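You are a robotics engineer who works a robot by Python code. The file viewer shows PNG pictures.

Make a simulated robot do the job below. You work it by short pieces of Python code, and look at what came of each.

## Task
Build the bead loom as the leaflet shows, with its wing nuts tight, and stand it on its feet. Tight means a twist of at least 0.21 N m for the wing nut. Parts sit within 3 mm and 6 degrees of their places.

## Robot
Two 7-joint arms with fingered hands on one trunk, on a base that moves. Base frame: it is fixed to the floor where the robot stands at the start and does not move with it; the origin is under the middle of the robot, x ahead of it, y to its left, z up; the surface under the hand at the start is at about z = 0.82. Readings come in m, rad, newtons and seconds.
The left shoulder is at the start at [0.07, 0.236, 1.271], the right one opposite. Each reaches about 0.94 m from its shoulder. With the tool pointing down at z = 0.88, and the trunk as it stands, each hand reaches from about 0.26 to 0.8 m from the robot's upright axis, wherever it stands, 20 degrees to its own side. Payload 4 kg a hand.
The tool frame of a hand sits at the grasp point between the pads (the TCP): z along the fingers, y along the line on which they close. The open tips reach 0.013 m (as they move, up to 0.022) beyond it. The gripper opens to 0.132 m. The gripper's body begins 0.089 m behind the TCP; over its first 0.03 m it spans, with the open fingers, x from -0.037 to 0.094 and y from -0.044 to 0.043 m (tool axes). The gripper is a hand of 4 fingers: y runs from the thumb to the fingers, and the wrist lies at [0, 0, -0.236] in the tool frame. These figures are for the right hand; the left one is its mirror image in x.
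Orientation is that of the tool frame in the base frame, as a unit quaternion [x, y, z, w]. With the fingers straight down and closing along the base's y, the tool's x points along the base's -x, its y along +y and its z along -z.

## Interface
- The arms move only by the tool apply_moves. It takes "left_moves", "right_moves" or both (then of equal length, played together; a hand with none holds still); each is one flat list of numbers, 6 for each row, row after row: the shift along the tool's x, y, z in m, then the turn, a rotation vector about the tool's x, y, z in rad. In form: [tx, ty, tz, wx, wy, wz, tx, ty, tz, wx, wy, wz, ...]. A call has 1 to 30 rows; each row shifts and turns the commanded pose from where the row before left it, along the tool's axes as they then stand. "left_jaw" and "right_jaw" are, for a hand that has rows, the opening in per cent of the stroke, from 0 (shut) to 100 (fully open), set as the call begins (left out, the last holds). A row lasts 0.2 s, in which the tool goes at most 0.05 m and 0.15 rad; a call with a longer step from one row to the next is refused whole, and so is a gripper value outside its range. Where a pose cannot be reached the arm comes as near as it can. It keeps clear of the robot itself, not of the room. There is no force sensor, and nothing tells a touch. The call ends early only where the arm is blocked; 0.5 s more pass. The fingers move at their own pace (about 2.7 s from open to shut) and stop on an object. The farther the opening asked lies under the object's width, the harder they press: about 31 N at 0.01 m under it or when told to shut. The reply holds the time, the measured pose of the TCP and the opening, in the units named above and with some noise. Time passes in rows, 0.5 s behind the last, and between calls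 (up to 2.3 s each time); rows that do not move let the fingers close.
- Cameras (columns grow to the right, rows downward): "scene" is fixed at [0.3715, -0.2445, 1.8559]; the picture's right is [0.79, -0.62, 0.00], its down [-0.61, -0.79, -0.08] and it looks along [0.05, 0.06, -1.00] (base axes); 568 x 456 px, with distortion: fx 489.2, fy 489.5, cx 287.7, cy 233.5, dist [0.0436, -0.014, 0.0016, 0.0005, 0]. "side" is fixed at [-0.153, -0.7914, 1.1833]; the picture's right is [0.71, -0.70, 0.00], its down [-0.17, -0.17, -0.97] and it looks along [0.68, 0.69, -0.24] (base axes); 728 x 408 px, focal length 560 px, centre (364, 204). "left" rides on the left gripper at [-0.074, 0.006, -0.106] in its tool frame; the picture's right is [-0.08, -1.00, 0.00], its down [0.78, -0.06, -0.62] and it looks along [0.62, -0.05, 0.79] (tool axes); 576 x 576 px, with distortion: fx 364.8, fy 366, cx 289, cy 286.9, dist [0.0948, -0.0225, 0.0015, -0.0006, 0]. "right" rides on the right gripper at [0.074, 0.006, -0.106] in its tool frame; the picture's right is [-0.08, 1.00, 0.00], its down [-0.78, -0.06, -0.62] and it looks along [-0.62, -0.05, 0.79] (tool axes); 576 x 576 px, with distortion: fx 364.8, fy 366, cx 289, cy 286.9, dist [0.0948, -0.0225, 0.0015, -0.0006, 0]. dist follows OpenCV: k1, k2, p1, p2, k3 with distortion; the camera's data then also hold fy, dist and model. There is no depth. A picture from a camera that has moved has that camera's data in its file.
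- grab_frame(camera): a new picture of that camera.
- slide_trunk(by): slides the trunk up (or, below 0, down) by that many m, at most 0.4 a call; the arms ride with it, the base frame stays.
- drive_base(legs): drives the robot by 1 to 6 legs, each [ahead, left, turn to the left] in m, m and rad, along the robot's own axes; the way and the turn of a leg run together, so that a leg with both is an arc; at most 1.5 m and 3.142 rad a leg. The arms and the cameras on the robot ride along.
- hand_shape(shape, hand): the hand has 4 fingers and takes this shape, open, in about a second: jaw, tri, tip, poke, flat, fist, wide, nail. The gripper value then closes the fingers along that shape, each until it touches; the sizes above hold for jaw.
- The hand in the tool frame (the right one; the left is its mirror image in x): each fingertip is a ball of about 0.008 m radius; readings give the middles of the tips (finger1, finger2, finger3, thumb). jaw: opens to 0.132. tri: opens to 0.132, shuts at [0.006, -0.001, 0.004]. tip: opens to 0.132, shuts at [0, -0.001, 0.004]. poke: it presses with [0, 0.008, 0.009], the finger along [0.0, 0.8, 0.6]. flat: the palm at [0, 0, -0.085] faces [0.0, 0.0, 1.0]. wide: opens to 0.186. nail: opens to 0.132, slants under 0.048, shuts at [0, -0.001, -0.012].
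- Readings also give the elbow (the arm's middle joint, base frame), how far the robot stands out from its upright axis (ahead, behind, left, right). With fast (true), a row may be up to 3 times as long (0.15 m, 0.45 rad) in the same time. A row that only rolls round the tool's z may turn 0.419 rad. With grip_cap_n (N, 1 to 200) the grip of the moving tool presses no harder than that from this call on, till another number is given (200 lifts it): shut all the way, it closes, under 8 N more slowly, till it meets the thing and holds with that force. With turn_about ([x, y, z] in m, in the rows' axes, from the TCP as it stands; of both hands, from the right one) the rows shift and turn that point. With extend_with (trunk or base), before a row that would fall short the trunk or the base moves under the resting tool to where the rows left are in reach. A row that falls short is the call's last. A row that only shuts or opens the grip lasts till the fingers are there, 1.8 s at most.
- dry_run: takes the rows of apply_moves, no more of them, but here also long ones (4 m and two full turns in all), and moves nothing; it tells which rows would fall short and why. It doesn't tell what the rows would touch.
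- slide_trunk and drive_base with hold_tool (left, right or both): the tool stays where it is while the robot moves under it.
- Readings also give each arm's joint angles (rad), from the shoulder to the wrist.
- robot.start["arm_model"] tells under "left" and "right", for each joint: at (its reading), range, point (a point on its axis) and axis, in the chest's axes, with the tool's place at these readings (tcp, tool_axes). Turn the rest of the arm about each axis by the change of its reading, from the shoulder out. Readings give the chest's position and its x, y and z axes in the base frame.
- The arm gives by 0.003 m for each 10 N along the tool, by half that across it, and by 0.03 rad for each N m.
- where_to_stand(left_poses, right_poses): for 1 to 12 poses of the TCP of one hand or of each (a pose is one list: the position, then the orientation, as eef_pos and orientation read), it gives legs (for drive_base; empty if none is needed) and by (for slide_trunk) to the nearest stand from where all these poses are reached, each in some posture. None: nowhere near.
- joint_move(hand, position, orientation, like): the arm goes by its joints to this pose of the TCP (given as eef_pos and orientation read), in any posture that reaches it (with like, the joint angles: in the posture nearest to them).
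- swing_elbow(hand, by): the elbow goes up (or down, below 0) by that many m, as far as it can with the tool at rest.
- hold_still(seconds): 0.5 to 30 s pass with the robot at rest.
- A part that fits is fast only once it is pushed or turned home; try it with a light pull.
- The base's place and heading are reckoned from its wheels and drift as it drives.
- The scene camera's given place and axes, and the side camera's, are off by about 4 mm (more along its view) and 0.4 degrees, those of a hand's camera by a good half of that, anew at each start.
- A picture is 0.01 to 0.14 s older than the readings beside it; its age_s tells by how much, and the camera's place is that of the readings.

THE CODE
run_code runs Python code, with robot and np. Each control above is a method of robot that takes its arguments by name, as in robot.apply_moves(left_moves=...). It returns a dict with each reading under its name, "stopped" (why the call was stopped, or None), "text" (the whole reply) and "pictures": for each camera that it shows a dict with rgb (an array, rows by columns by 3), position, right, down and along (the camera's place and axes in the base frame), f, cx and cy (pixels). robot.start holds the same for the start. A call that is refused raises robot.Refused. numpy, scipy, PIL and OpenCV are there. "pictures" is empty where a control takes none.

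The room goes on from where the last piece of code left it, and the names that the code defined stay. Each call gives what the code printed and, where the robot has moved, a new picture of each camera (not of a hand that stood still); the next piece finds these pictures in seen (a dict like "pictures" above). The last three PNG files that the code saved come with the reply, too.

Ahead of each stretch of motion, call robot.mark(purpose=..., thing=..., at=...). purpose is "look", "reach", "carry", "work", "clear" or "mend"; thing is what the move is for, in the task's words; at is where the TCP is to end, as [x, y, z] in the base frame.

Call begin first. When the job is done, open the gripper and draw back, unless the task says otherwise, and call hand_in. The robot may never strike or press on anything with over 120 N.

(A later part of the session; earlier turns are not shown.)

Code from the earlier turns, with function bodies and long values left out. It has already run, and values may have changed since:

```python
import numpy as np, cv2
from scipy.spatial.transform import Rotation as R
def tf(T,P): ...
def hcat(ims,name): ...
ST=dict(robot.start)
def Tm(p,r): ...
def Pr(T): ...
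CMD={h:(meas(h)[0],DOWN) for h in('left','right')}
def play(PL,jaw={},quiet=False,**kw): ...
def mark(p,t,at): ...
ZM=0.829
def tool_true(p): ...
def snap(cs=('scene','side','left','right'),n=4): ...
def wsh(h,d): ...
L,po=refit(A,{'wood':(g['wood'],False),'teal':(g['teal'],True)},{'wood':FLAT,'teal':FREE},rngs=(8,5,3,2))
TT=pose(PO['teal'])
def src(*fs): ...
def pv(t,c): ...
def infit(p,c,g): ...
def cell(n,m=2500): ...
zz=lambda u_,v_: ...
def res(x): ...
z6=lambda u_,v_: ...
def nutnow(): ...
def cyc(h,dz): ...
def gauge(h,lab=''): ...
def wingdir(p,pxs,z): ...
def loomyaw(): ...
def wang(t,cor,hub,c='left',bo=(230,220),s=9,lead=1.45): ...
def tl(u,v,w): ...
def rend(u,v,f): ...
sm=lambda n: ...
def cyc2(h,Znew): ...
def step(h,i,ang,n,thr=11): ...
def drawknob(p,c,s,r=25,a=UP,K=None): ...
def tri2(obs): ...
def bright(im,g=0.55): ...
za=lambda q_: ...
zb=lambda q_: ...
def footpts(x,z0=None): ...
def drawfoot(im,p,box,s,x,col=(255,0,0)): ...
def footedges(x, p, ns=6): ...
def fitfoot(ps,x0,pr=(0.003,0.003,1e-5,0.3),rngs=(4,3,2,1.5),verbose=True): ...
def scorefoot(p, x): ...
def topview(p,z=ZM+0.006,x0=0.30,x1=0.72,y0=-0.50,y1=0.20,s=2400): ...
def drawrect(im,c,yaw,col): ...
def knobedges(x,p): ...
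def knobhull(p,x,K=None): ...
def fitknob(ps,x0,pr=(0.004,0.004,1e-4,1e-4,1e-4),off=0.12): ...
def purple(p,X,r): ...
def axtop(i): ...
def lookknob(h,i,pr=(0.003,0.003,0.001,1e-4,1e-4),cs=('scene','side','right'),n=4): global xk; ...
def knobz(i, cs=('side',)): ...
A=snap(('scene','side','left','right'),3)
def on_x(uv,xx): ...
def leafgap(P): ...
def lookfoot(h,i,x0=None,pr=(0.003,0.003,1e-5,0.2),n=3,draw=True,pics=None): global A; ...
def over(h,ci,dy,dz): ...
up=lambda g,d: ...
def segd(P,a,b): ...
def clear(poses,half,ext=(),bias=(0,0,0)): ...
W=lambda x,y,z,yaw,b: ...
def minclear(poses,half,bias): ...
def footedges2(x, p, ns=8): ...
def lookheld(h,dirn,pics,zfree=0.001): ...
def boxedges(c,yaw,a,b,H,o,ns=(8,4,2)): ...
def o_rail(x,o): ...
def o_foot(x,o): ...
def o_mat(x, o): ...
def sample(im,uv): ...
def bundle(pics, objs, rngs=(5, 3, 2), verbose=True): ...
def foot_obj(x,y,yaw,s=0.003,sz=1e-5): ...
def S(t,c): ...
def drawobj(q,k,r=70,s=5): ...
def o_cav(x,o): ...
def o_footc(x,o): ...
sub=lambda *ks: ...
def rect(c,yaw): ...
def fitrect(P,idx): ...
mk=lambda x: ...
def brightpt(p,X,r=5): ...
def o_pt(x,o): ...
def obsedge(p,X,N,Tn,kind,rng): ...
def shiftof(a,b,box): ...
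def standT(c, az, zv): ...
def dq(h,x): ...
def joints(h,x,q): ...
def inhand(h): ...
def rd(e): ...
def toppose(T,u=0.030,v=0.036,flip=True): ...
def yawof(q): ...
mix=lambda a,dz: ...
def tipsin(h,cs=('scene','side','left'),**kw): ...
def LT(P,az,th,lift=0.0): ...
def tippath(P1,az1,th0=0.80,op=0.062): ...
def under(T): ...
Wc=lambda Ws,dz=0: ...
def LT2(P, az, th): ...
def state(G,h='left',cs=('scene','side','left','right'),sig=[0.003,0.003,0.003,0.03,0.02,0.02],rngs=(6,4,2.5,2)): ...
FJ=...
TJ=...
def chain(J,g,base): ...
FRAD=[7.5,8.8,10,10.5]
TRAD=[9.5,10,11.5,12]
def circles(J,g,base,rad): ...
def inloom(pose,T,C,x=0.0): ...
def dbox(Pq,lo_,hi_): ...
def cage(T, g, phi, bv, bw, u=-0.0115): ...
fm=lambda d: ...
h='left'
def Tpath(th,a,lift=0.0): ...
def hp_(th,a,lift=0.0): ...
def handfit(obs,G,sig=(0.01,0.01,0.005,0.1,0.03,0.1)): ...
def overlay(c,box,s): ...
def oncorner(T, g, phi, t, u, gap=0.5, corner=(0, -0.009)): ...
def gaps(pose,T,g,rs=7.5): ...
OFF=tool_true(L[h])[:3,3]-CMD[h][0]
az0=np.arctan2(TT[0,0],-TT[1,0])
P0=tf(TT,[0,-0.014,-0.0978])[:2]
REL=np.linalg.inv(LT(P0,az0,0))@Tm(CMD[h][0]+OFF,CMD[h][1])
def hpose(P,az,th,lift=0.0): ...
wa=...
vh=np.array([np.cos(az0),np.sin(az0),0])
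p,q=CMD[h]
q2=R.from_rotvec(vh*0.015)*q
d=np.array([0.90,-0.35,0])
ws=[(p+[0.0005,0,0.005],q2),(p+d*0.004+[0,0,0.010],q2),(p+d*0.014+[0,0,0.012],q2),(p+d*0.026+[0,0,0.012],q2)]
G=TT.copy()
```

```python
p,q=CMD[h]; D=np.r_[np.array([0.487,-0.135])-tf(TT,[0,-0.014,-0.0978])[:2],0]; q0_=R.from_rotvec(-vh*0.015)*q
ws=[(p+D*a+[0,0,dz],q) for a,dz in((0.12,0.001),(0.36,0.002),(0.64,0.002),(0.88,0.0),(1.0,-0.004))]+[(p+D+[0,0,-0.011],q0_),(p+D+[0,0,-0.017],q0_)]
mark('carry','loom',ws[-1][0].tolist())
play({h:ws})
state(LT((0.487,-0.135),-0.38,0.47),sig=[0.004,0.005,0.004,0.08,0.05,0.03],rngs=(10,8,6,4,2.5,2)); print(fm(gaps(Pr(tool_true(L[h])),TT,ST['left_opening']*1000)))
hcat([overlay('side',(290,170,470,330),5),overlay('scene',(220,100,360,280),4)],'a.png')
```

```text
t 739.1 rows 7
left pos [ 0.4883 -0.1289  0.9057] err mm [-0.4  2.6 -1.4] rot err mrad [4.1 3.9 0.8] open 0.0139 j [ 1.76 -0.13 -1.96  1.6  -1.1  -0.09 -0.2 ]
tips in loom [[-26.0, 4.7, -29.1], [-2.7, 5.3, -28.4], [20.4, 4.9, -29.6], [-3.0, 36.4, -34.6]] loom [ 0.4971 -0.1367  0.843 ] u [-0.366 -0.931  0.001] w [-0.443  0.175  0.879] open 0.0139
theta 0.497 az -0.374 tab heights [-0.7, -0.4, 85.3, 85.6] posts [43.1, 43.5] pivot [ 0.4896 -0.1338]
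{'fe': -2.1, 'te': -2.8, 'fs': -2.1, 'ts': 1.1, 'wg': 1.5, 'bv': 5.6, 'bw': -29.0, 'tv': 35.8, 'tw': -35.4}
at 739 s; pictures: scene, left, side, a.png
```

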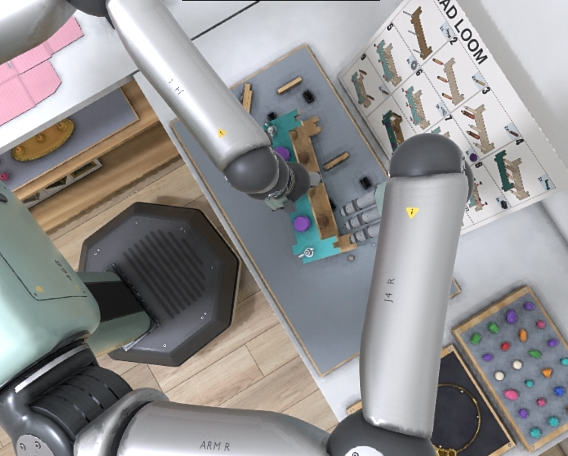

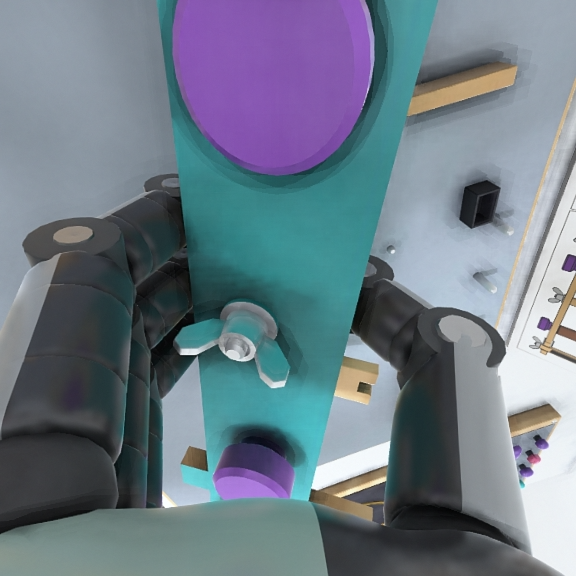

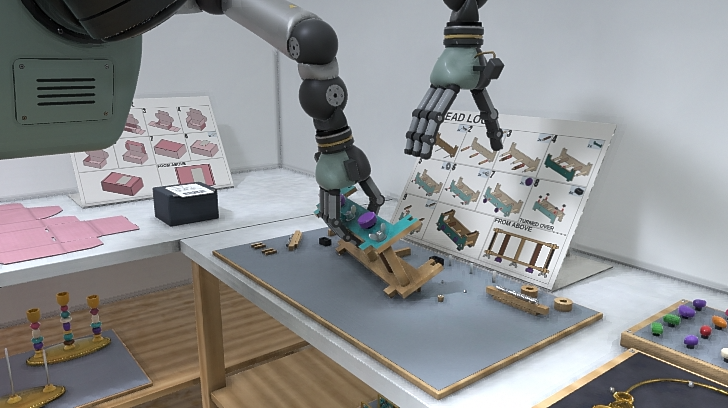

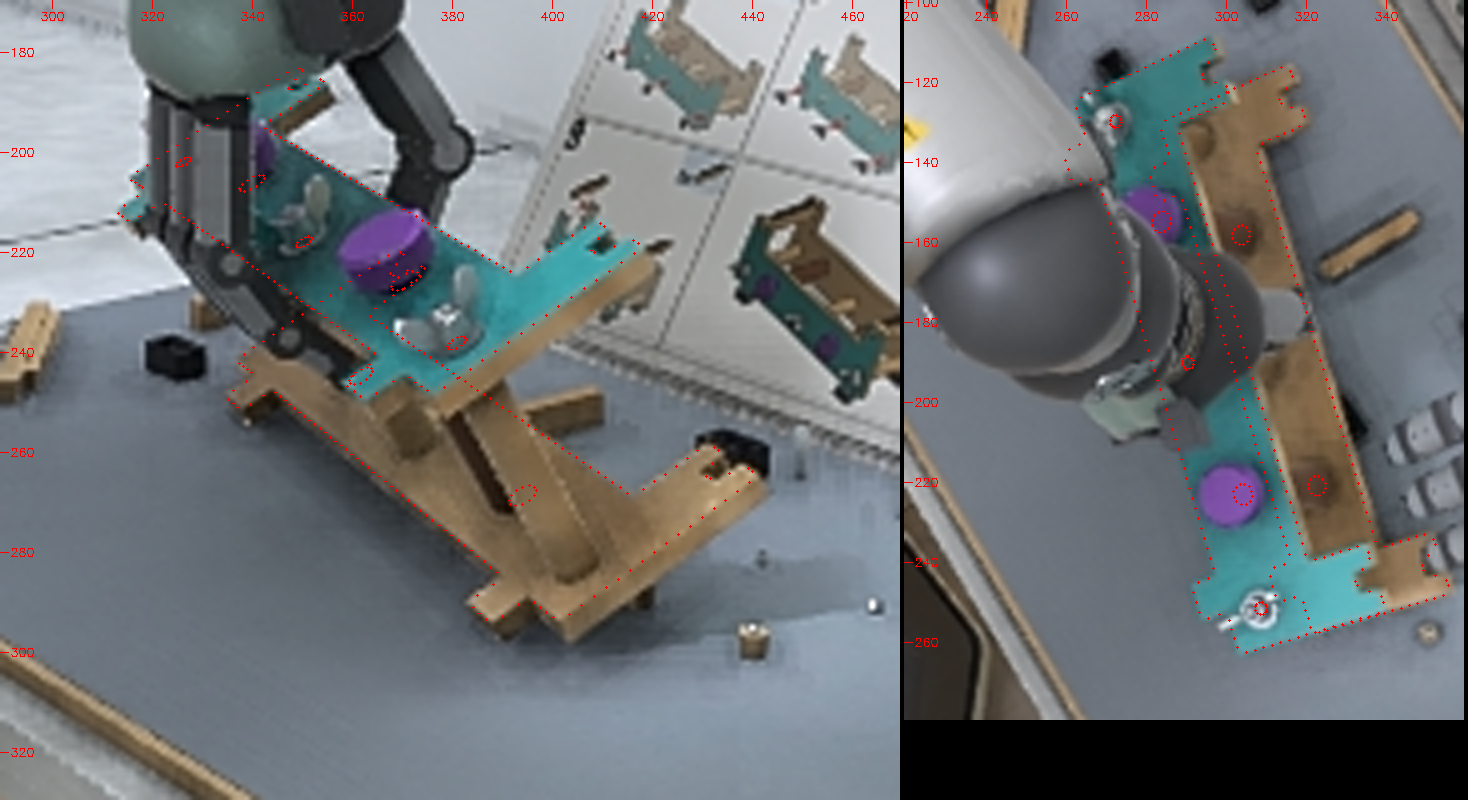

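```python
from scipy.optimize import brentq
azn=np.arctan2(TT[0,0],-TT[1,0]); Pn=tf(TT,[0,-0.014,-0.0978])[:2]; thn=np.arctan2(TT[2,1],TT[2,2]); OFF=tool_true(L[h])[:3,3]-CMD[h][0]; print(OFF)
REL=np.linalg.inv(LT(Pn,azn,thn,-0.0005))@Tm(CMD[h][0]+OFF,CMD[h][1])
wa=[hpose(Pn,azn,th,-0.001) for th in(0.57,0.66,0.76,0.86,0.94,1.0)]; qf=wa[-1][1]; print('pitch',np.arccos(-qf.apply([0,0,1])[2]))
vh=np.array([np.cos(azn),np.sin(azn),0]); uh=np.array([np.sin(azn),-np.cos(azn),0]); u0=(wa[-1][0]+OFF-np.r_[Pn,0])@uh
def lowest(pose,g):
    F=circles(FJ,g,[30,-88],FRAD); X=pose[0]+pose[1].apply(np.c_[np.zeros(len(F)),F[:,:2]*0.001]); return ((X[:,2]-ZM)*1000-F[:,2]-np.r_[[3],[0]*(len(F)-1)]).min()
def support(th,g,bw,wing=True):
    T=LT(Pn,azn,th)
    def ps_(bv): return (tf(T,[u0,bv*0.001,bw*0.001])-qf.apply([0,g/2000+0.0075,0.005]),qf)
    def f(bv):
        d=gaps(ps_(bv),T,g); return min(d['fe'],d['wg'] if wing else 99,d['fs'])+2
    bv=-40
    while f(bv)>0: bv+=0.5
    return ps_(bv),T
for th,g,bw in((1.0,13,-29),(1.08,35,-27),(1.16,45,-25),(1.23,55,-22),(1.30,64,-19),(1.36,74,-16),(1.41,84,-13),(1.45,94,-10),(1.5,95,-5)):
    ps_,T=support(th,g,bw); print(th,g,fm(gaps(ps_,T,g)),'mat %.1f'%lowest(ps_,g),ps_[0].round(3))
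print(dq(h,wa))
```

```text
[-0.0005  0.0019 -0.0003]
pitch 0.7648950945283677
1.0 13 {'fe': -1.8, 'te': -3.8, 'fs': -2.0, 'ts': 0.3, 'wg': 2.0, 'bv': 5.5, 'bw': -29.0, 'tv': 34.9, 'tw': -35.0} mat 43.1 [ 0.453 -0.116  0.896]
1.08 35 {'fe': -2.2, 'te': 12.1, 'fs': 2.9, 'ts': 15.3, 'wg': -1.9, 'bv': 0.5, 'bw': -27.0, 'tv': 50.1, 'tw': -42.1} mat 35.6 [ 0.453 -0.116  0.896]
1.16 45 {'fe': -0.1, 'te': 19.3, 'fs': 7.8, 'ts': 18.1, 'wg': -2.4, 'bv': -4.5, 'bw': -25.0, 'tv': 52.9, 'tw': -47.9} mat 27.3 [ 0.449 -0.114  0.891]
1.23 55 {'fe': 2.6, 'te': 25.2, 'fs': 12.7, 'ts': 20.4, 'wg': -2.2, 'bv': -9.5, 'bw': -22.0, 'tv': 55.2, 'tw': -53.4} mat 19.1 [ 0.446 -0.113  0.886]
1.3 64 {'fe': 4.4, 'te': 31.3, 'fs': 16.0, 'ts': 21.9, 'wg': -2.2, 'bv': -13.5, 'bw': -19.0, 'tv': 56.7, 'tw': -59.4} mat 11.1 [ 0.444 -0.112  0.882]
1.36 74 {'fe': 5.9, 'te': 38.1, 'fs': 18.9, 'ts': 24.1, 'wg': -2.3, 'bv': -17.0, 'bw': -16.0, 'tv': 58.9, 'tw': -66.2} mat 3.7 [ 0.443 -0.111  0.878]
1.41 84 {'fe': 7.5, 'te': 40.2, 'fs': 22.5, 'ts': 26.5, 'wg': -2.1, 'bv': -20.0, 'bw': -13.0, 'tv': 61.3, 'tw': -72.9} mat -2.8 [ 0.442 -0.111  0.875]
1.45 94 {'fe': 8.6, 'te': 42.7, 'fs': 25.1, 'ts': 29.8, 'wg': -2.3, 'bv': -22.0, 'bw': -10.0, 'tv': 64.6, 'tw': -79.5} mat -7.9 [ 0.442 -0.111  0.873]
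1.5 95 {'fe': 8.0, 'te': 45.6, 'fs': 99.0, 'ts': 28.9, 'wg': -2.1, 'bv': -20.0, 'bw': -5.0, 'tv': 63.7, 'tw': -79.4} mat -9.9 [ 0.438 -0.11   0.871]
every row is in reach
at 739 s; pictures: scene, side
```

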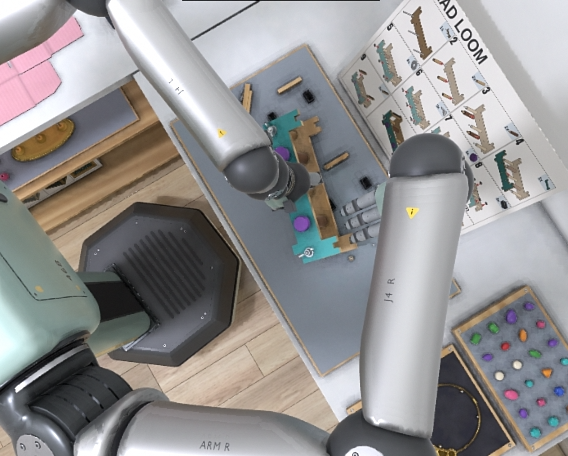

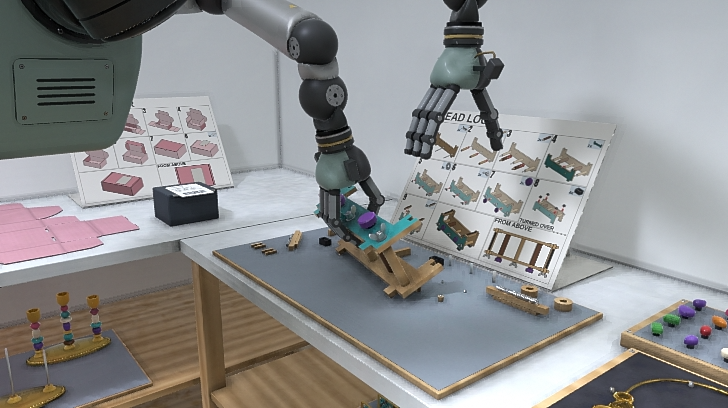

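```python
import inspect
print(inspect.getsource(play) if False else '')
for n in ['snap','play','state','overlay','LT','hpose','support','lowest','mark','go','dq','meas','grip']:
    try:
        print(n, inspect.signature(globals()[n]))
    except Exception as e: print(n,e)
print(CMD['left'][0],CMD['left'][1].as_quat())
for p in wa: print(np.round(p[0],4),np.round(p[1].as_quat(),3))
print(Pn,azn,OFF)
snap(['scene','side','left','right'],1)
```

```text
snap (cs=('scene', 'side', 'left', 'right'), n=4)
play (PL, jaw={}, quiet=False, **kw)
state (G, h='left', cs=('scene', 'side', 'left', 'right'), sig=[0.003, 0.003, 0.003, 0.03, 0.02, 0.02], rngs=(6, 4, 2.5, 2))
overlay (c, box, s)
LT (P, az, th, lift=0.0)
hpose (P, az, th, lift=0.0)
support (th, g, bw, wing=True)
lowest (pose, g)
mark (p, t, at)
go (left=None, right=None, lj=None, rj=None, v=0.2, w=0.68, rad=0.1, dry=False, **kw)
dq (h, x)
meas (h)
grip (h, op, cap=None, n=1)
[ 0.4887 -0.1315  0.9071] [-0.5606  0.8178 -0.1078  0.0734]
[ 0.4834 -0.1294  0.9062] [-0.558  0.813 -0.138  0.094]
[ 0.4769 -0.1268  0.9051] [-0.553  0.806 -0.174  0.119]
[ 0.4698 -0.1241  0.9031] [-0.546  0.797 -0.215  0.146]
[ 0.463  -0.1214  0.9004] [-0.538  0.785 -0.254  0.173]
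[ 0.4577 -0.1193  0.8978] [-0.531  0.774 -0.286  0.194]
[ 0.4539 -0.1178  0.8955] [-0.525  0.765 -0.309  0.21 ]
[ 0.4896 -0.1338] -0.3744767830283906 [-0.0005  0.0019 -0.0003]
at 739 s; pictures: none, as the robot has not moved
```

```python
from PIL import Image
print(type(L), list(L.keys()) if isinstance(L,dict) else None)
print(type(A), list(A.keys()) if isinstance(A,dict) else None)
for c in ['scene','side','left']:
    Image.fromarray(np.asarray(L[c]['rgb']).astype(np.uint8)).resize((int(L[c]['rgb'].shape[1]*1.6),int(L[c]['rgb'].shape[0]*1.6)),Image.LANCZOS).save(f'/tmp/v_{c}.png')
```

```text
<class 'dict'> ['scene', 'side', 'left', 'right']
<class 'dict'> ['scene', 'side', 'left', 'right']
at 739 s; pictures: v_scene.png, v_side.png, v_left.png
```

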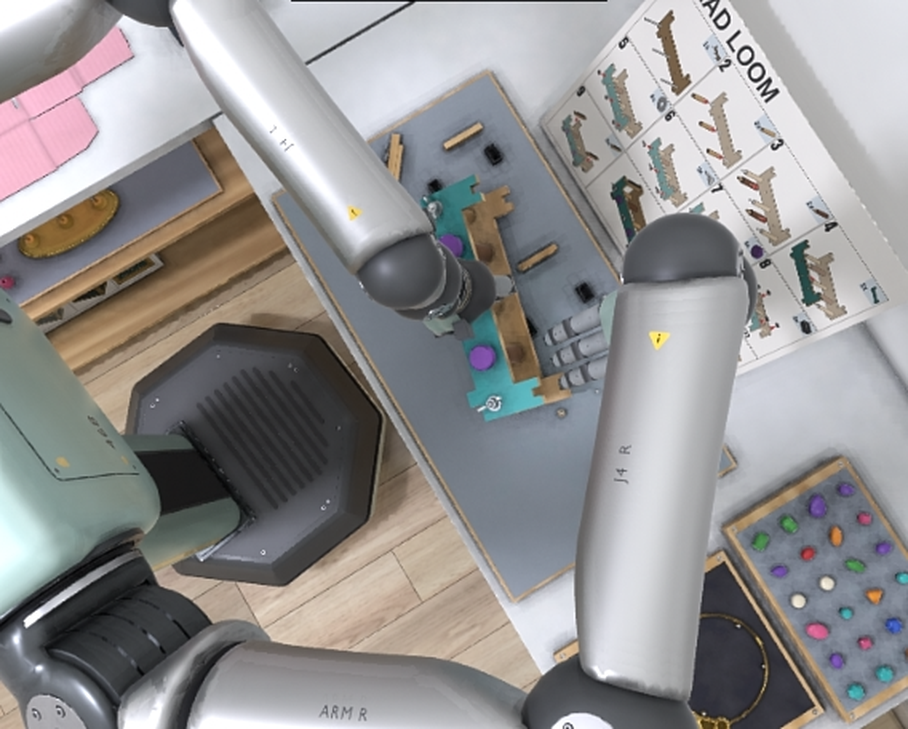

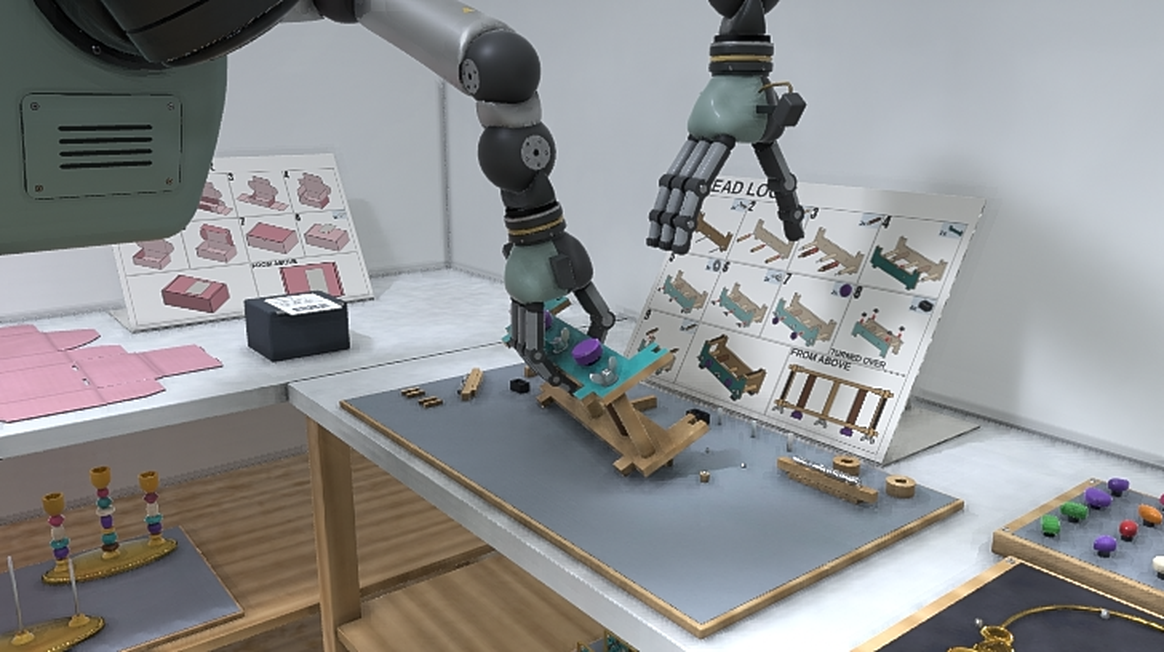

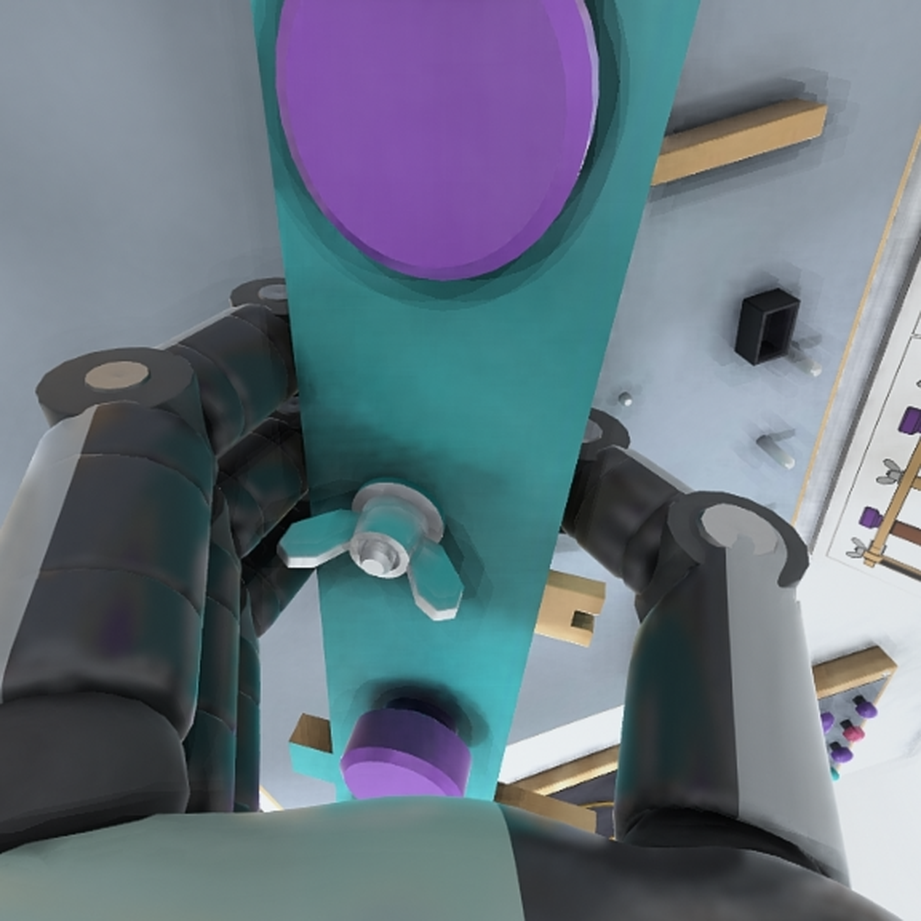

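```python
h='left'
mark('carry','bead loom',wa[-1][0])
r=play({h:wa})
snap()
Tn=state(LT(Pn,azn,1.0),sig=[0.004,0.005,0.004,0.08,0.05,0.03],rngs=(10,8,6,4,2.5,2))
```

```text
t 741.0 rows 6
left pos [ 0.4547 -0.1145  0.8951] err mm [ 0.8  3.3 -0.4] rot err mrad [-0.1 -2.1  4.2] open 0.0123 j [ 1.69 -0.21 -2.12  1.97 -1.18 -0.86  0.27]
tips in loom [[-26.0, 4.8, -28.2], [-3.3, 6.1, -30.6], [19.5, 4.9, -31.1], [-4.3, 35.7, -35.4]] loom [ 0.488  -0.1357  0.8448] u [-0.412 -0.911  0.003] w [-0.769  0.349  0.535] open 0.0123
theta 1.006 az -0.424 tab heights [-1.1, -0.5, 51.2, 51.8] posts [76.6, 77.2] pivot [ 0.488  -0.1358]
at 741 s; pictures: scene, left, side
```

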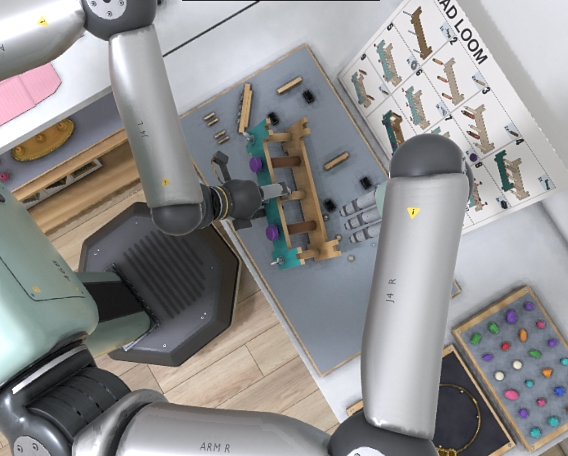

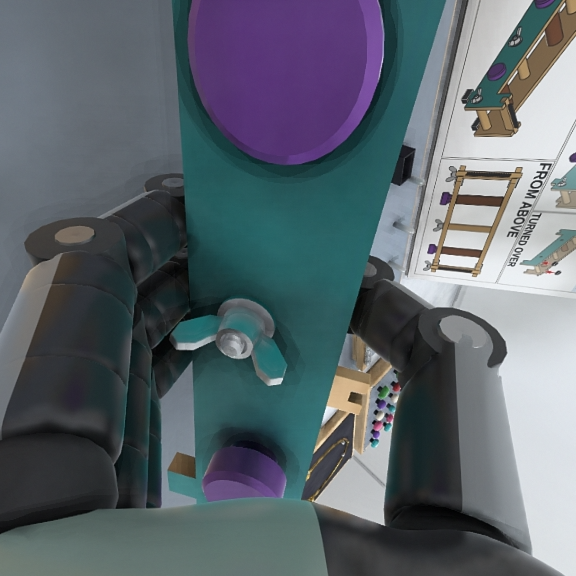

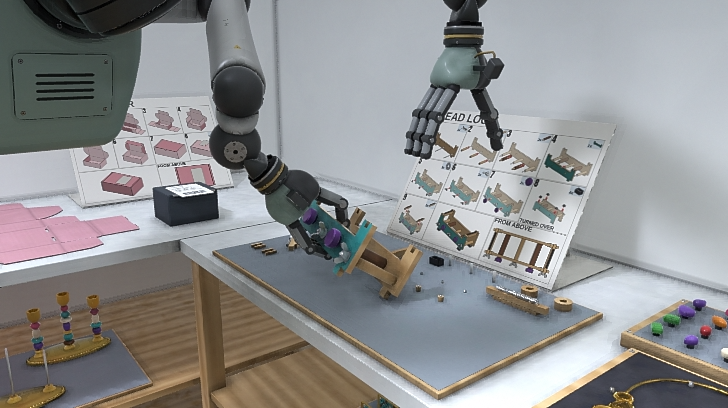

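```python
o1=overlay('side',(230,160,450,320),4); o2=overlay('scene',(200,100,380,290),4)
print(type(o1),type(o2))
import dis
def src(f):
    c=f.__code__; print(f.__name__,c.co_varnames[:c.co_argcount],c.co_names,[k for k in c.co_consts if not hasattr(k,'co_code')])
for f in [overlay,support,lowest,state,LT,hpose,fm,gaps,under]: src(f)
print(Tn)
```

```text
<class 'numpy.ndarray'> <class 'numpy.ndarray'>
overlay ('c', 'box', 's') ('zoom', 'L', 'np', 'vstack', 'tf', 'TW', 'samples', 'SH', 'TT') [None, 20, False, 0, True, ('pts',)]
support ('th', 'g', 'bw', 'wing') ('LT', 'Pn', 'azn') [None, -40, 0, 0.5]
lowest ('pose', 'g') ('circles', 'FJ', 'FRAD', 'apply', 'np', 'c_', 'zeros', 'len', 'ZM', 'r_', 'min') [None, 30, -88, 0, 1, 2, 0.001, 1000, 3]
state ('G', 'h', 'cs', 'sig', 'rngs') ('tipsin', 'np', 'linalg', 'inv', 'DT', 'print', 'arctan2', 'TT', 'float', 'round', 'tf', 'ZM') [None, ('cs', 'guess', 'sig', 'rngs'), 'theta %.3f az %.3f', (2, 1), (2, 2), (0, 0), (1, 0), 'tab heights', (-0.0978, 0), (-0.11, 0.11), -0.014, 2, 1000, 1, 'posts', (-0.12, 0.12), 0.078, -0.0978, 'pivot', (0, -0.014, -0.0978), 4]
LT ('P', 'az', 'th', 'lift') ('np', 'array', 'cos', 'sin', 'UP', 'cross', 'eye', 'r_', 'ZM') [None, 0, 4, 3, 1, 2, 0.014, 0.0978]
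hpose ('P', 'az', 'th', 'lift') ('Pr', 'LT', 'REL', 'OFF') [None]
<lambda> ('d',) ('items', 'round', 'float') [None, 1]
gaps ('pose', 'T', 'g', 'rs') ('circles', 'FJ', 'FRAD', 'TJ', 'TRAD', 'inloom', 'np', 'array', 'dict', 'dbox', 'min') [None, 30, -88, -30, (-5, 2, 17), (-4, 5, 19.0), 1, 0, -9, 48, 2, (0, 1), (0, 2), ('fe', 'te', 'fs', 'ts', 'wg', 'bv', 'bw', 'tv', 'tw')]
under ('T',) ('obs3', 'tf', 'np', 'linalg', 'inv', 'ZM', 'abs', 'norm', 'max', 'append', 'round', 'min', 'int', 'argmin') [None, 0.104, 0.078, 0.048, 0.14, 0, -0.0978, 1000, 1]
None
at 741 s; pictures: none, as the robot has not moved
```

```python
Image.fromarray(hcat([o1,o2])).save('/tmp/a.png') if True else None
print(TT)
Ptrue=tool_true(L[h]); print(Ptrue if not isinstance(Ptrue,tuple) else (Ptrue[0],Ptrue[1].as_quat()), CMD[h][0])
Pn=np.array([0.488,-0.1358]); azn=-0.424
print(support(1.0,13,-30))
print(support(1.2,35,-25))
print(qf.as_quat())
print(FJ if not callable(FJ) else 'call', FRAD, TJ if not callable(TJ) else 'call', TRAD)
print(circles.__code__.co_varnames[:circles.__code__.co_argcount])
```

```text
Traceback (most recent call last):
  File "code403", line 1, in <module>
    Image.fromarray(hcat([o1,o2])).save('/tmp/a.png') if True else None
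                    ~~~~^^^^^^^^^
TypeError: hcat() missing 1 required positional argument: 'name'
at 741 s; pictures: none, as the robot has not moved
```

```python
hcat([o1,o2],'/tmp/a.png')
print(TT)
Ptrue=tool_true(L[h]); print(Ptrue if not isinstance(Ptrue,tuple) else (Ptrue[0],Ptrue[1].as_quat()), CMD[h][0])
Pn=np.array([0.488,-0.1358]); azn=-0.424
print(support(1.0,13,-30))
print(support(1.2,35,-25))
print(qf.as_quat())
print(FJ if not callable(FJ) else 'call', FRAD, TJ if not callable(TJ) else 'call', TRAD)
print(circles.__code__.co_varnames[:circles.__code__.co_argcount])
```

```text
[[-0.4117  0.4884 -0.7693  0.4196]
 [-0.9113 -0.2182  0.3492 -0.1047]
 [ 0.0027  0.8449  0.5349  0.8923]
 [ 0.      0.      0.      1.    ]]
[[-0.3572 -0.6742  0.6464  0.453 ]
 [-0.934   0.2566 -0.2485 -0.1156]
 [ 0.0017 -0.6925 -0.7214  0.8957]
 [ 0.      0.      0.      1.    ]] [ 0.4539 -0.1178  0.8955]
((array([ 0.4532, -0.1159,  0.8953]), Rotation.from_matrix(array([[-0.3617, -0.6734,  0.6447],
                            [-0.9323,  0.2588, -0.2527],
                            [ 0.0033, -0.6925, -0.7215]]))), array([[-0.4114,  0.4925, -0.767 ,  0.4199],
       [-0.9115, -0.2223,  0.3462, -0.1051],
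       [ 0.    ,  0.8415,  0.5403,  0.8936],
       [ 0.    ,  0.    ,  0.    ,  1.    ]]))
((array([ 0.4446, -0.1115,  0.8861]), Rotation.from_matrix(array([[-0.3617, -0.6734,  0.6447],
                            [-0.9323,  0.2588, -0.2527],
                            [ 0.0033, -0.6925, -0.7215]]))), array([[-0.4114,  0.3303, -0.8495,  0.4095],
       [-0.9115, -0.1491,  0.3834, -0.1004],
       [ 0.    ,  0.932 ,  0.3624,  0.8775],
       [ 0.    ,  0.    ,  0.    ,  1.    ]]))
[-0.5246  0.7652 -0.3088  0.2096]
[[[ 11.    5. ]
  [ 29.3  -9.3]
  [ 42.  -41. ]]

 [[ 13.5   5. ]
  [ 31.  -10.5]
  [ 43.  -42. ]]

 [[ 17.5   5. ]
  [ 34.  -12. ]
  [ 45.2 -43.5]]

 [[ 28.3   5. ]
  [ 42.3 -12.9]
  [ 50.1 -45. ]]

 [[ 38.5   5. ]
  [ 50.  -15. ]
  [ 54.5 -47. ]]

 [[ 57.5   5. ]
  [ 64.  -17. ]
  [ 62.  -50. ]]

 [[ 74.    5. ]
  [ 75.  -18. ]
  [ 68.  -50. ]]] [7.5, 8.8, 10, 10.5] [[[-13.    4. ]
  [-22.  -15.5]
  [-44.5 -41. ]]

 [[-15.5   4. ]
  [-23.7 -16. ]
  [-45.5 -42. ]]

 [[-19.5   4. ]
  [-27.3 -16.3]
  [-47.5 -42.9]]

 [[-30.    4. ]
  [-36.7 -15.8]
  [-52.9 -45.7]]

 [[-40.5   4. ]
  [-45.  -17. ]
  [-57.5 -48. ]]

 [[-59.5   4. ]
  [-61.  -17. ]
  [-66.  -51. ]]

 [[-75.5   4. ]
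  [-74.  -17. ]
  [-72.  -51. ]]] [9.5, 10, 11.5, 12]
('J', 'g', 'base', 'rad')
at 741 s; pictures: a.png
```

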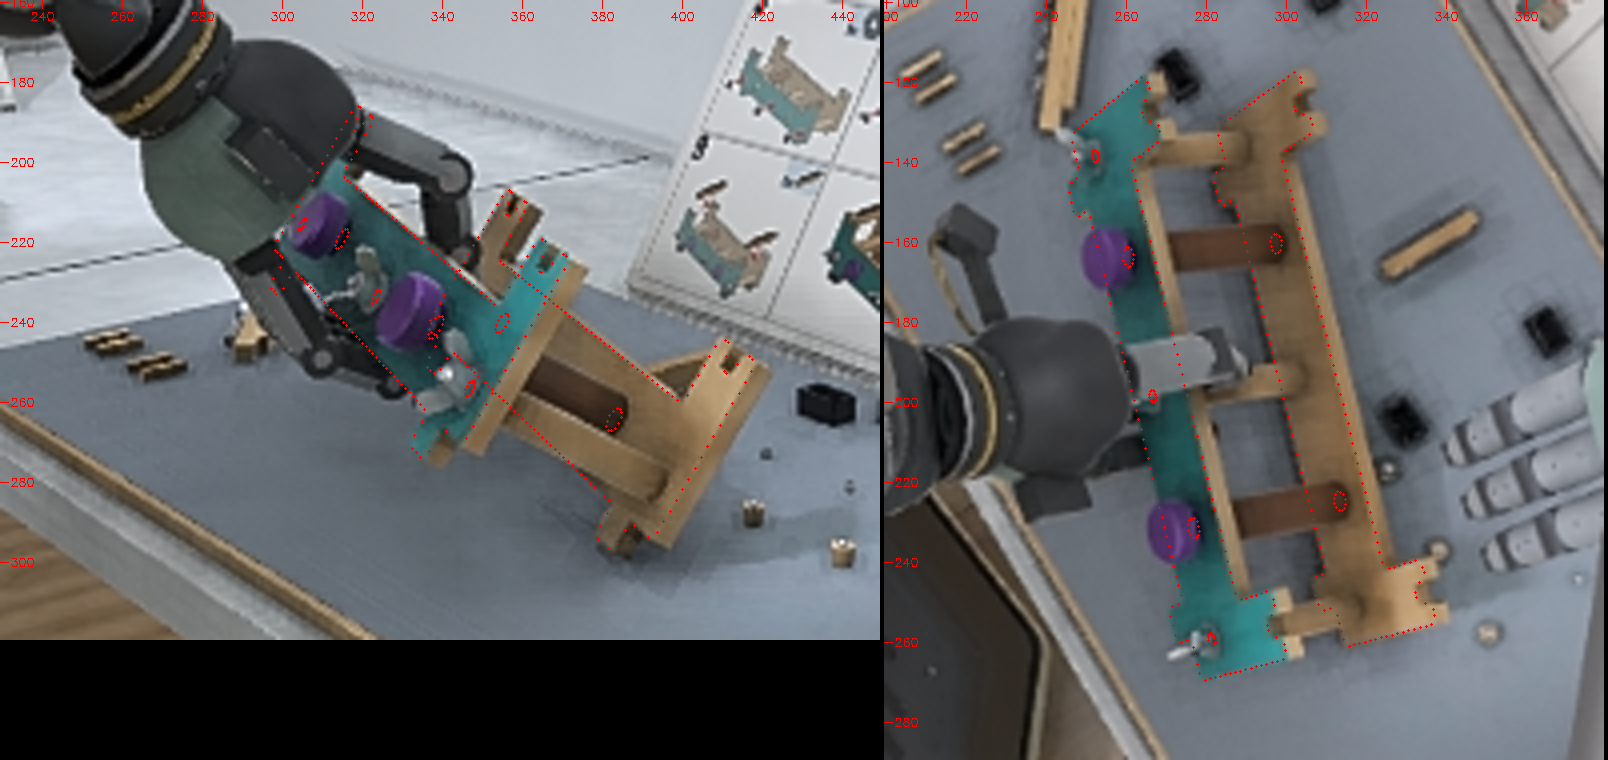

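```python
vh=np.array([np.cos(azn),np.sin(azn),0]); 
Ttrue=tool_true(L[h]); OFF=Ttrue[:3,3]-CMD[h][0]; print('OFF',OFF)
def rest(pose,g):
    ths=np.arange(0.9,np.pi/2+1e-6,0.005); ths=np.r_[ths,np.pi/2]
    last=None
    for th in ths:
        d=gaps(pose,LT(Pn,azn,th),g)
        if min(d['fe'],d['fs'],d['wg'])<-1.5 and last is not None: return last
        last=(th,d)
    return last
print(fm(gaps((Ttrue[:3,3],qf),TT,12.3)))
p0=Ttrue[:3,3].copy()
path=[]
def P3(f,z): return np.r_[(p0+f*1e-3*vh)[:2],z]
for f,z,g in [(0,0.8957,13),(0,0.8957,22),(-1,0.894,32),(-4,0.891,42),(-7,0.888,52),(-9,0.886,62),(-11,0.8845,72),(-12,0.884,82),(-13,0.8855,92),(-14,0.887,97),(-22,0.887,97),(-30,0.887,97),(-38,0.887,97),(-46,0.887,97),(-54,0.887,97)]:
    pose=(P3(f,z),qf); th,d=rest(pose,g)
    print(f,z,g,'th %.3f'%th,'teal tab h %.1f'%(97.8*np.cos(th)),fm(d),'mat',lowest(pose,g))
```

```text
OFF [-0.0008  0.0022  0.0002]
{'fe': -3.0, 'te': -2.7, 'fs': -3.6, 'ts': 1.3, 'wg': 0.9, 'bv': 7.1, 'bw': -29.3, 'tv': 35.8, 'tw': -35.3}
0 0.8957 13 th 0.990 teal tab h 53.7 {'fe': -0.9, 'te': -4.4, 'fs': -1.5, 'ts': 0.1, 'wg': 3.4, 'bv': 5.0, 'bw': -29.4, 'tv': 34.4, 'tw': -35.1} mat 42.89837756634835
0 0.8957 22 th 1.020 teal tab h 51.2 {'fe': -1.2, 'te': 1.7, 'fs': 0.7, 'ts': 6.1, 'wg': 2.1, 'bv': 2.6, 'bw': -28.8, 'tv': 40.6, 'tw': -37.7} mat 39.779116613442866
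-1 0.894 32 th 1.085 teal tab h 45.7 {'fe': -1.4, 'te': 10.8, 'fs': 2.9, 'ts': 12.5, 'wg': -0.8, 'bv': 0.3, 'bw': -28.4, 'tv': 47.0, 'tw': -42.8} mat 34.60074611355863
-4 0.891 42 th 1.150 teal tab h 40.0 {'fe': -0.1, 'te': 17.7, 'fs': 7.0, 'ts': 16.5, 'wg': -1.5, 'bv': -3.8, 'bw': -26.1, 'tv': 51.1, 'tw': -47.2} mat 28.12402524738029
-7 0.888 52 th 1.205 teal tab h 35.0 {'fe': 2.0, 'te': 23.0, 'fs': 11.4, 'ts': 19.9, 'wg': -1.2, 'bv': -8.2, 'bw': -22.9, 'tv': 54.5, 'tw': -51.3} mat 21.678647421614137
-9 0.886 62 th 1.255 teal tab h 30.4 {'fe': 3.4, 'te': 29.1, 'fs': 14.2, 'ts': 24.2, 'wg': -1.4, 'bv': -11.4, 'bw': -19.7, 'tv': 58.7, 'tw': -55.9} mat 16.233269595848096
-11 0.8845 72 th 1.300 teal tab h 26.2 {'fe': 4.5, 'te': 35.2, 'fs': 16.4, 'ts': 28.3, 'wg': -1.1, 'bv': -14.2, 'bw': -15.8, 'tv': 62.9, 'tw': -60.2} mat 11.271002663092844
-12 0.884 82 th 1.340 teal tab h 22.4 {'fe': 5.1, 'te': 42.2, 'fs': 18.4, 'ts': 33.2, 'wg': -1.3, 'bv': -15.8, 'bw': -12.3, 'tv': 67.8, 'tw': -65.2} mat 7.308735730337808
-13 0.8855 92 th 1.365 teal tab h 20.0 {'fe': 5.6, 'te': 47.4, 'fs': 99.0, 'ts': 39.3, 'wg': -1.1, 'bv': -16.5, 'bw': -8.2, 'tv': 74.0, 'tw': -68.8} mat 5.346468797582558
-14 0.887 97 th 1.380 teal tab h 18.5 {'fe': 5.4, 'te': 50.5, 'fs': 99.0, 'ts': 43.1, 'wg': -1.1, 'bv': -15.9, 'bw': -5.4, 'tv': 77.7, 'tw': -70.3} mat 5.1153353312050704
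-22 0.887 97 th 1.435 teal tab h 13.2 {'fe': 4.4, 'te': 51.9, 'fs': 99.0, 'ts': 43.4, 'wg': -1.3, 'bv': -11.9, 'bw': 2.5, 'tv': 78.0, 'tw': -67.4} mat 5.1153353312050704
-30 0.887 97 th 1.470 teal tab h 9.8 {'fe': 6.3, 'te': 49.5, 'fs': 99.0, 'ts': 43.6, 'wg': -1.1, 'bv': -9.2, 'bw': 10.3, 'tv': 78.2, 'tw': -62.7} mat 5.1153353312050704
-38 0.887 97 th 1.510 teal tab h 5.9 {'fe': 11.3, 'te': 47.6, 'fs': 99.0, 'ts': 44.4, 'wg': -1.3, 'bv': -5.4, 'bw': 18.0, 'tv': 79.1, 'tw': -58.4} mat 5.1153353312050704
-46 0.887 97 th 1.565 teal tab h 0.6 {'fe': 17.9, 'te': 47.4, 'fs': 99.0, 'ts': 46.4, 'wg': -1.2, 'bv': 0.9, 'bw': 25.4, 'tv': 81.0, 'tw': -55.6} mat 5.1153353312050704
-54 0.887 97 th 1.571 teal tab h 0.0 {'fe': 25.8, 'te': 41.9, 'fs': 99.0, 'ts': 46.6, 'wg': 5.8, 'bv': 1.6, 'bw': 33.3, 'tv': 81.3, 'tw': -48.1} mat 5.1153353312050704
at 741 s; pictures: none, as the robot has not moved
```

```python
rows=[(0,0.8957),(-1,0.894),(-4,0.891),(-7,0.888),(-9,0.886),(-11,0.8845),(-12,0.884),(-13,0.885),(-15,0.886),(-21,0.886),(-28,0.886),(-35,0.886),(-42,0.886),(-49,0.887),(-56,0.890),(-60,0.897)]
wb=[(P3(f,z)-OFF,qf) for f,z in rows]
print(dq(h,wb))
for (f,z) in rows[-4:]:
    pose=(P3(f,z),qf); th,d=rest(pose,97); print(f,z,th,fm(d),lowest(pose,97))
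```

```text
Traceback (most recent call last):
  File "code406", line 3, in <module>
    print(dq(h,wb))
          ~~^^^^^^
  File "code366", line 6, in dq
    r=robot.dry_run(**{h+'_moves':[float(z) for z in rows(CMD[h],x).ravel()]}); return r['text'].split('\n')[0]
                                                     ~~~~^^^^^^^^^^
TypeError: 'list' object is not callable
at 741 s; pictures: none, as the robot has not moved
```

```python
FZ=rows
def rows(start,poses):
    out=[];p,R=start[0],start[1]
    for q in poses:
        out.append(np.r_[R.inv().apply(np.asarray(q[0])-p),(R.inv()*q[1]).as_rotvec()]); p,R=np.asarray(q[0]),q[1]
    return np.array(out)
import types
def names(c):
    s=set(c.co_names)
    for k in c.co_consts:
        if hasattr(k,'co_names'): s|=names(k)
    return s
FN={k:v for k,v in globals().items() if isinstance(v,types.FunctionType)}
print(sorted(FN))
for n in ['rows','path','rest','p0','vh','P3','o1','o2','src','Tn','r','d','th','pose','f','z','g','n','c','p','Ttrue','Ptrue','wb','names']:
    u=[k for k,v in FN.items() if n in names(v.__code__)]
    if u: print(n,u)
dis.dis(play)
```

```text
2
                LOAD_ATTR               29 (ravel + NULL|self)
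                CALL                     0
                GET_ITER
                LOAD_FAST_AND_CLEAR     12 (x)
                SWAP                     2
        L7:     BUILD_LIST               0
                SWAP                     2
                GET_ITER
        L8:     FOR_ITER                14 (to L9)
                STORE_FAST              12 (x)
                LOAD_GLOBAL             31 (float + NULL)
                LOAD_FAST               12 (x)
                CALL                     1
                LIST_APPEND              2
                JUMP_BACKWARD           16 (to L8)
        L9:     END_FOR
                POP_TOP
       L10:     SWAP                     2
                STORE_FAST              12 (x)
                LOAD_FAST_LOAD_FAST    181 (args, h)
                LOAD_CONST               6 ('_moves')
                BINARY_OP                0 (+)
                STORE_SUBSCR

  46            LOAD_FAST                1 (jaw)
                LOAD_ATTR               33 (get + NULL|self)
                LOAD_FAST                5 (h)
                CALL                     1
                POP_JUMP_IF_NOT_NONE     2 (to L11)
                JUMP_BACKWARD           91 (to L6)
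       L11:     LOAD_FAST                9 (a)
                LOAD_CONST               4 (0)
                COMPARE_OP              88 (bool(==))
                POP_JUMP_IF_TRUE         2 (to L12)
                JUMP_BACKWARD           99 (to L6)
       L12:     LOAD_GLOBAL             31 (float + NULL)
                LOAD_GLOBAL             10 (np)
                LOAD_ATTR               35 (clip + NULL|self)
                LOAD_FAST_LOAD_FAST     21 (jaw, h)
                BINARY_SUBSCR
                LOAD_CONST               7 (0.132)
                BINARY_OP               11 (/)
                LOAD_CONST               8 (100)
                BINARY_OP                5 (*)
                LOAD_CONST               4 (0)
                LOAD_CONST               8 (100)
                CALL                     3
                CALL                     1
                LOAD_FAST_LOAD_FAST    181 (args, h)
                LOAD_CONST               9 ('_jaw')
                BINARY_OP                0 (+)
                STORE_SUBSCR
                JUMP_BACKWARD          146 (to L6)

  44   L13:     END_FOR
                POP_TOP

  47            LOAD_GLOBAL             36 (robot)
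                LOAD_ATTR               38 (apply_moves)
                PUSH_NULL
                LOAD_CONST              15 (())
                BUILD_MAP                0
                LOAD_FAST               11 (args)
                DICT_MERGE               1
                CALL_FUNCTION_EX         1
                STORE_FAST              13 (r)
                LOAD_GLOBAL             41 (upd + NULL)
                LOAD_FAST               13 (r)
                CALL                     1
                POP_TOP

  48            LOAD_FAST               13 (r)
                LOAD_CONST              10 ('stopped')
                BINARY_SUBSCR
                TO_BOOL
                POP_JUMP_IF_FALSE       87 (to L16)

  49            LOAD_GLOBAL             43 (print + NULL)
                LOAD_CONST              11 ('STOPPED')
                LOAD_FAST               13 (r)
                LOAD_CONST              10 ('stopped')
                BINARY_SUBSCR
                CALL                     2
                POP_TOP
                LOAD_GLOBAL             43 (print + NULL)
                LOAD_FAST               13 (r)
                LOAD_CONST              12 ('text')
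                BINARY_SUBSCR
                CALL                     1
                POP_TOP
                LOAD_GLOBAL             45 (show + NULL)
                LOAD_GLOBAL             47 (list + NULL)
                LOAD_FAST                0 (PL)
                CALL                     1
                CALL                     1
                POP_TOP

  50            LOAD_FAST                0 (PL)
                GET_ITER
       L14:     FOR_ITER                21 (to L15)
                STORE_FAST               5 (h)
                LOAD_GLOBAL             49 (meas + NULL)
                LOAD_FAST                5 (h)
                CALL                     1
                LOAD_GLOBAL             26 (CMD)
                LOAD_FAST                5 (h)
                STORE_SUBSCR
                JUMP_BACKWARD           23 (to L14)
       L15:     END_FOR
                POP_TOP

  51            LOAD_GLOBAL             51 (RuntimeError + NULL)
                LOAD_CONST              10 ('stopped')
                CALL                     1
                RAISE_VARARGS            1

  52   L16:     LOAD_FAST                0 (PL)
                LOAD_ATTR                5 (items + NULL|self)
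                CALL                     0
                GET_ITER
       L17:     FOR_ITER                19 (to L18)
                UNPACK_SEQUENCE          2
                STORE_FAST_STORE_FAST   86 (h, v)
                LOAD_FAST_LOAD_FAST    106 (v, b)
                LOAD_CONST               5 (1)
                BINARY_OP               10 (-)
                BINARY_SUBSCR
                LOAD_GLOBAL             26 (CMD)
                LOAD_FAST                5 (h)
                STORE_SUBSCR
                JUMP_BACKWARD           21 (to L17)
       L18:     END_FOR
                POP_TOP
                EXTENDED_ARG             1
                JUMP_BACKWARD          353 (to L5)

  42   L19:     END_FOR
                POP_TOP

  53            LOAD_FAST                2 (quiet)
                TO_BOOL
                POP_JUMP_IF_TRUE        41 (to L20)
                LOAD_GLOBAL             43 (print + NULL)
                LOAD_CONST              13 ('t')
                LOAD_GLOBAL             52 (ST)
                LOAD_CONST              13 ('t')
                BINARY_SUBSCR
                LOAD_CONST              14 ('rows')
                LOAD_FAST                4 (n)
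                CALL                     4
                POP_TOP
                LOAD_GLOBAL             45 (show + NULL)
                LOAD_GLOBAL             47 (list + NULL)
                LOAD_FAST                0 (PL)
                CALL                     1
                CALL                     1
                POP_TOP

  54   L20:     LOAD_FAST_CHECK         13 (r)
                RETURN_VALUE

  --   L21:     SWAP                     2
                POP_TOP

  40            SWAP                     3
                STORE_FAST               6 (v)
                STORE_FAST               5 (h)
                RERAISE                  0

  --   L22:     SWAP                     2
                POP_TOP

  45            SWAP                     2
                STORE_FAST              12 (x)
                RERAISE                  0
ExceptionTable:
  L1 to L4 -> L21 [3]
  L7 to L10 -> L22 [4]

Disassembly of <code object <genexpr> at 0x7f7bc6fde830, file "<string>", line 40>:
  40           RETURN_GENERATOR
               POP_TOP
       L1:     RESUME                   0
               LOAD_FAST                0 (.0)
               GET_ITER
       L2:     FOR_ITER                16 (to L3)
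               STORE_FAST               1 (v)
               LOAD_GLOBAL              1 (len + NULL)
               LOAD_FAST                1 (v)
               CALL                     1
               YIELD_VALUE              0
               RESUME                   5
               POP_TOP
               JUMP_BACKWARD           18 (to L2)
       L3:     END_FOR
               POP_TOP
               RETURN_CONST             0 (None)

  --   L4:     CALL_INTRINSIC_1         3 (INTRINSIC_STOPITERATION_ERROR)
               RERAISE                  1
ExceptionTable:
  L1 to L4 -> L4 [0] lasti
at 741 s; pictures: none, as the robot has not moved
```

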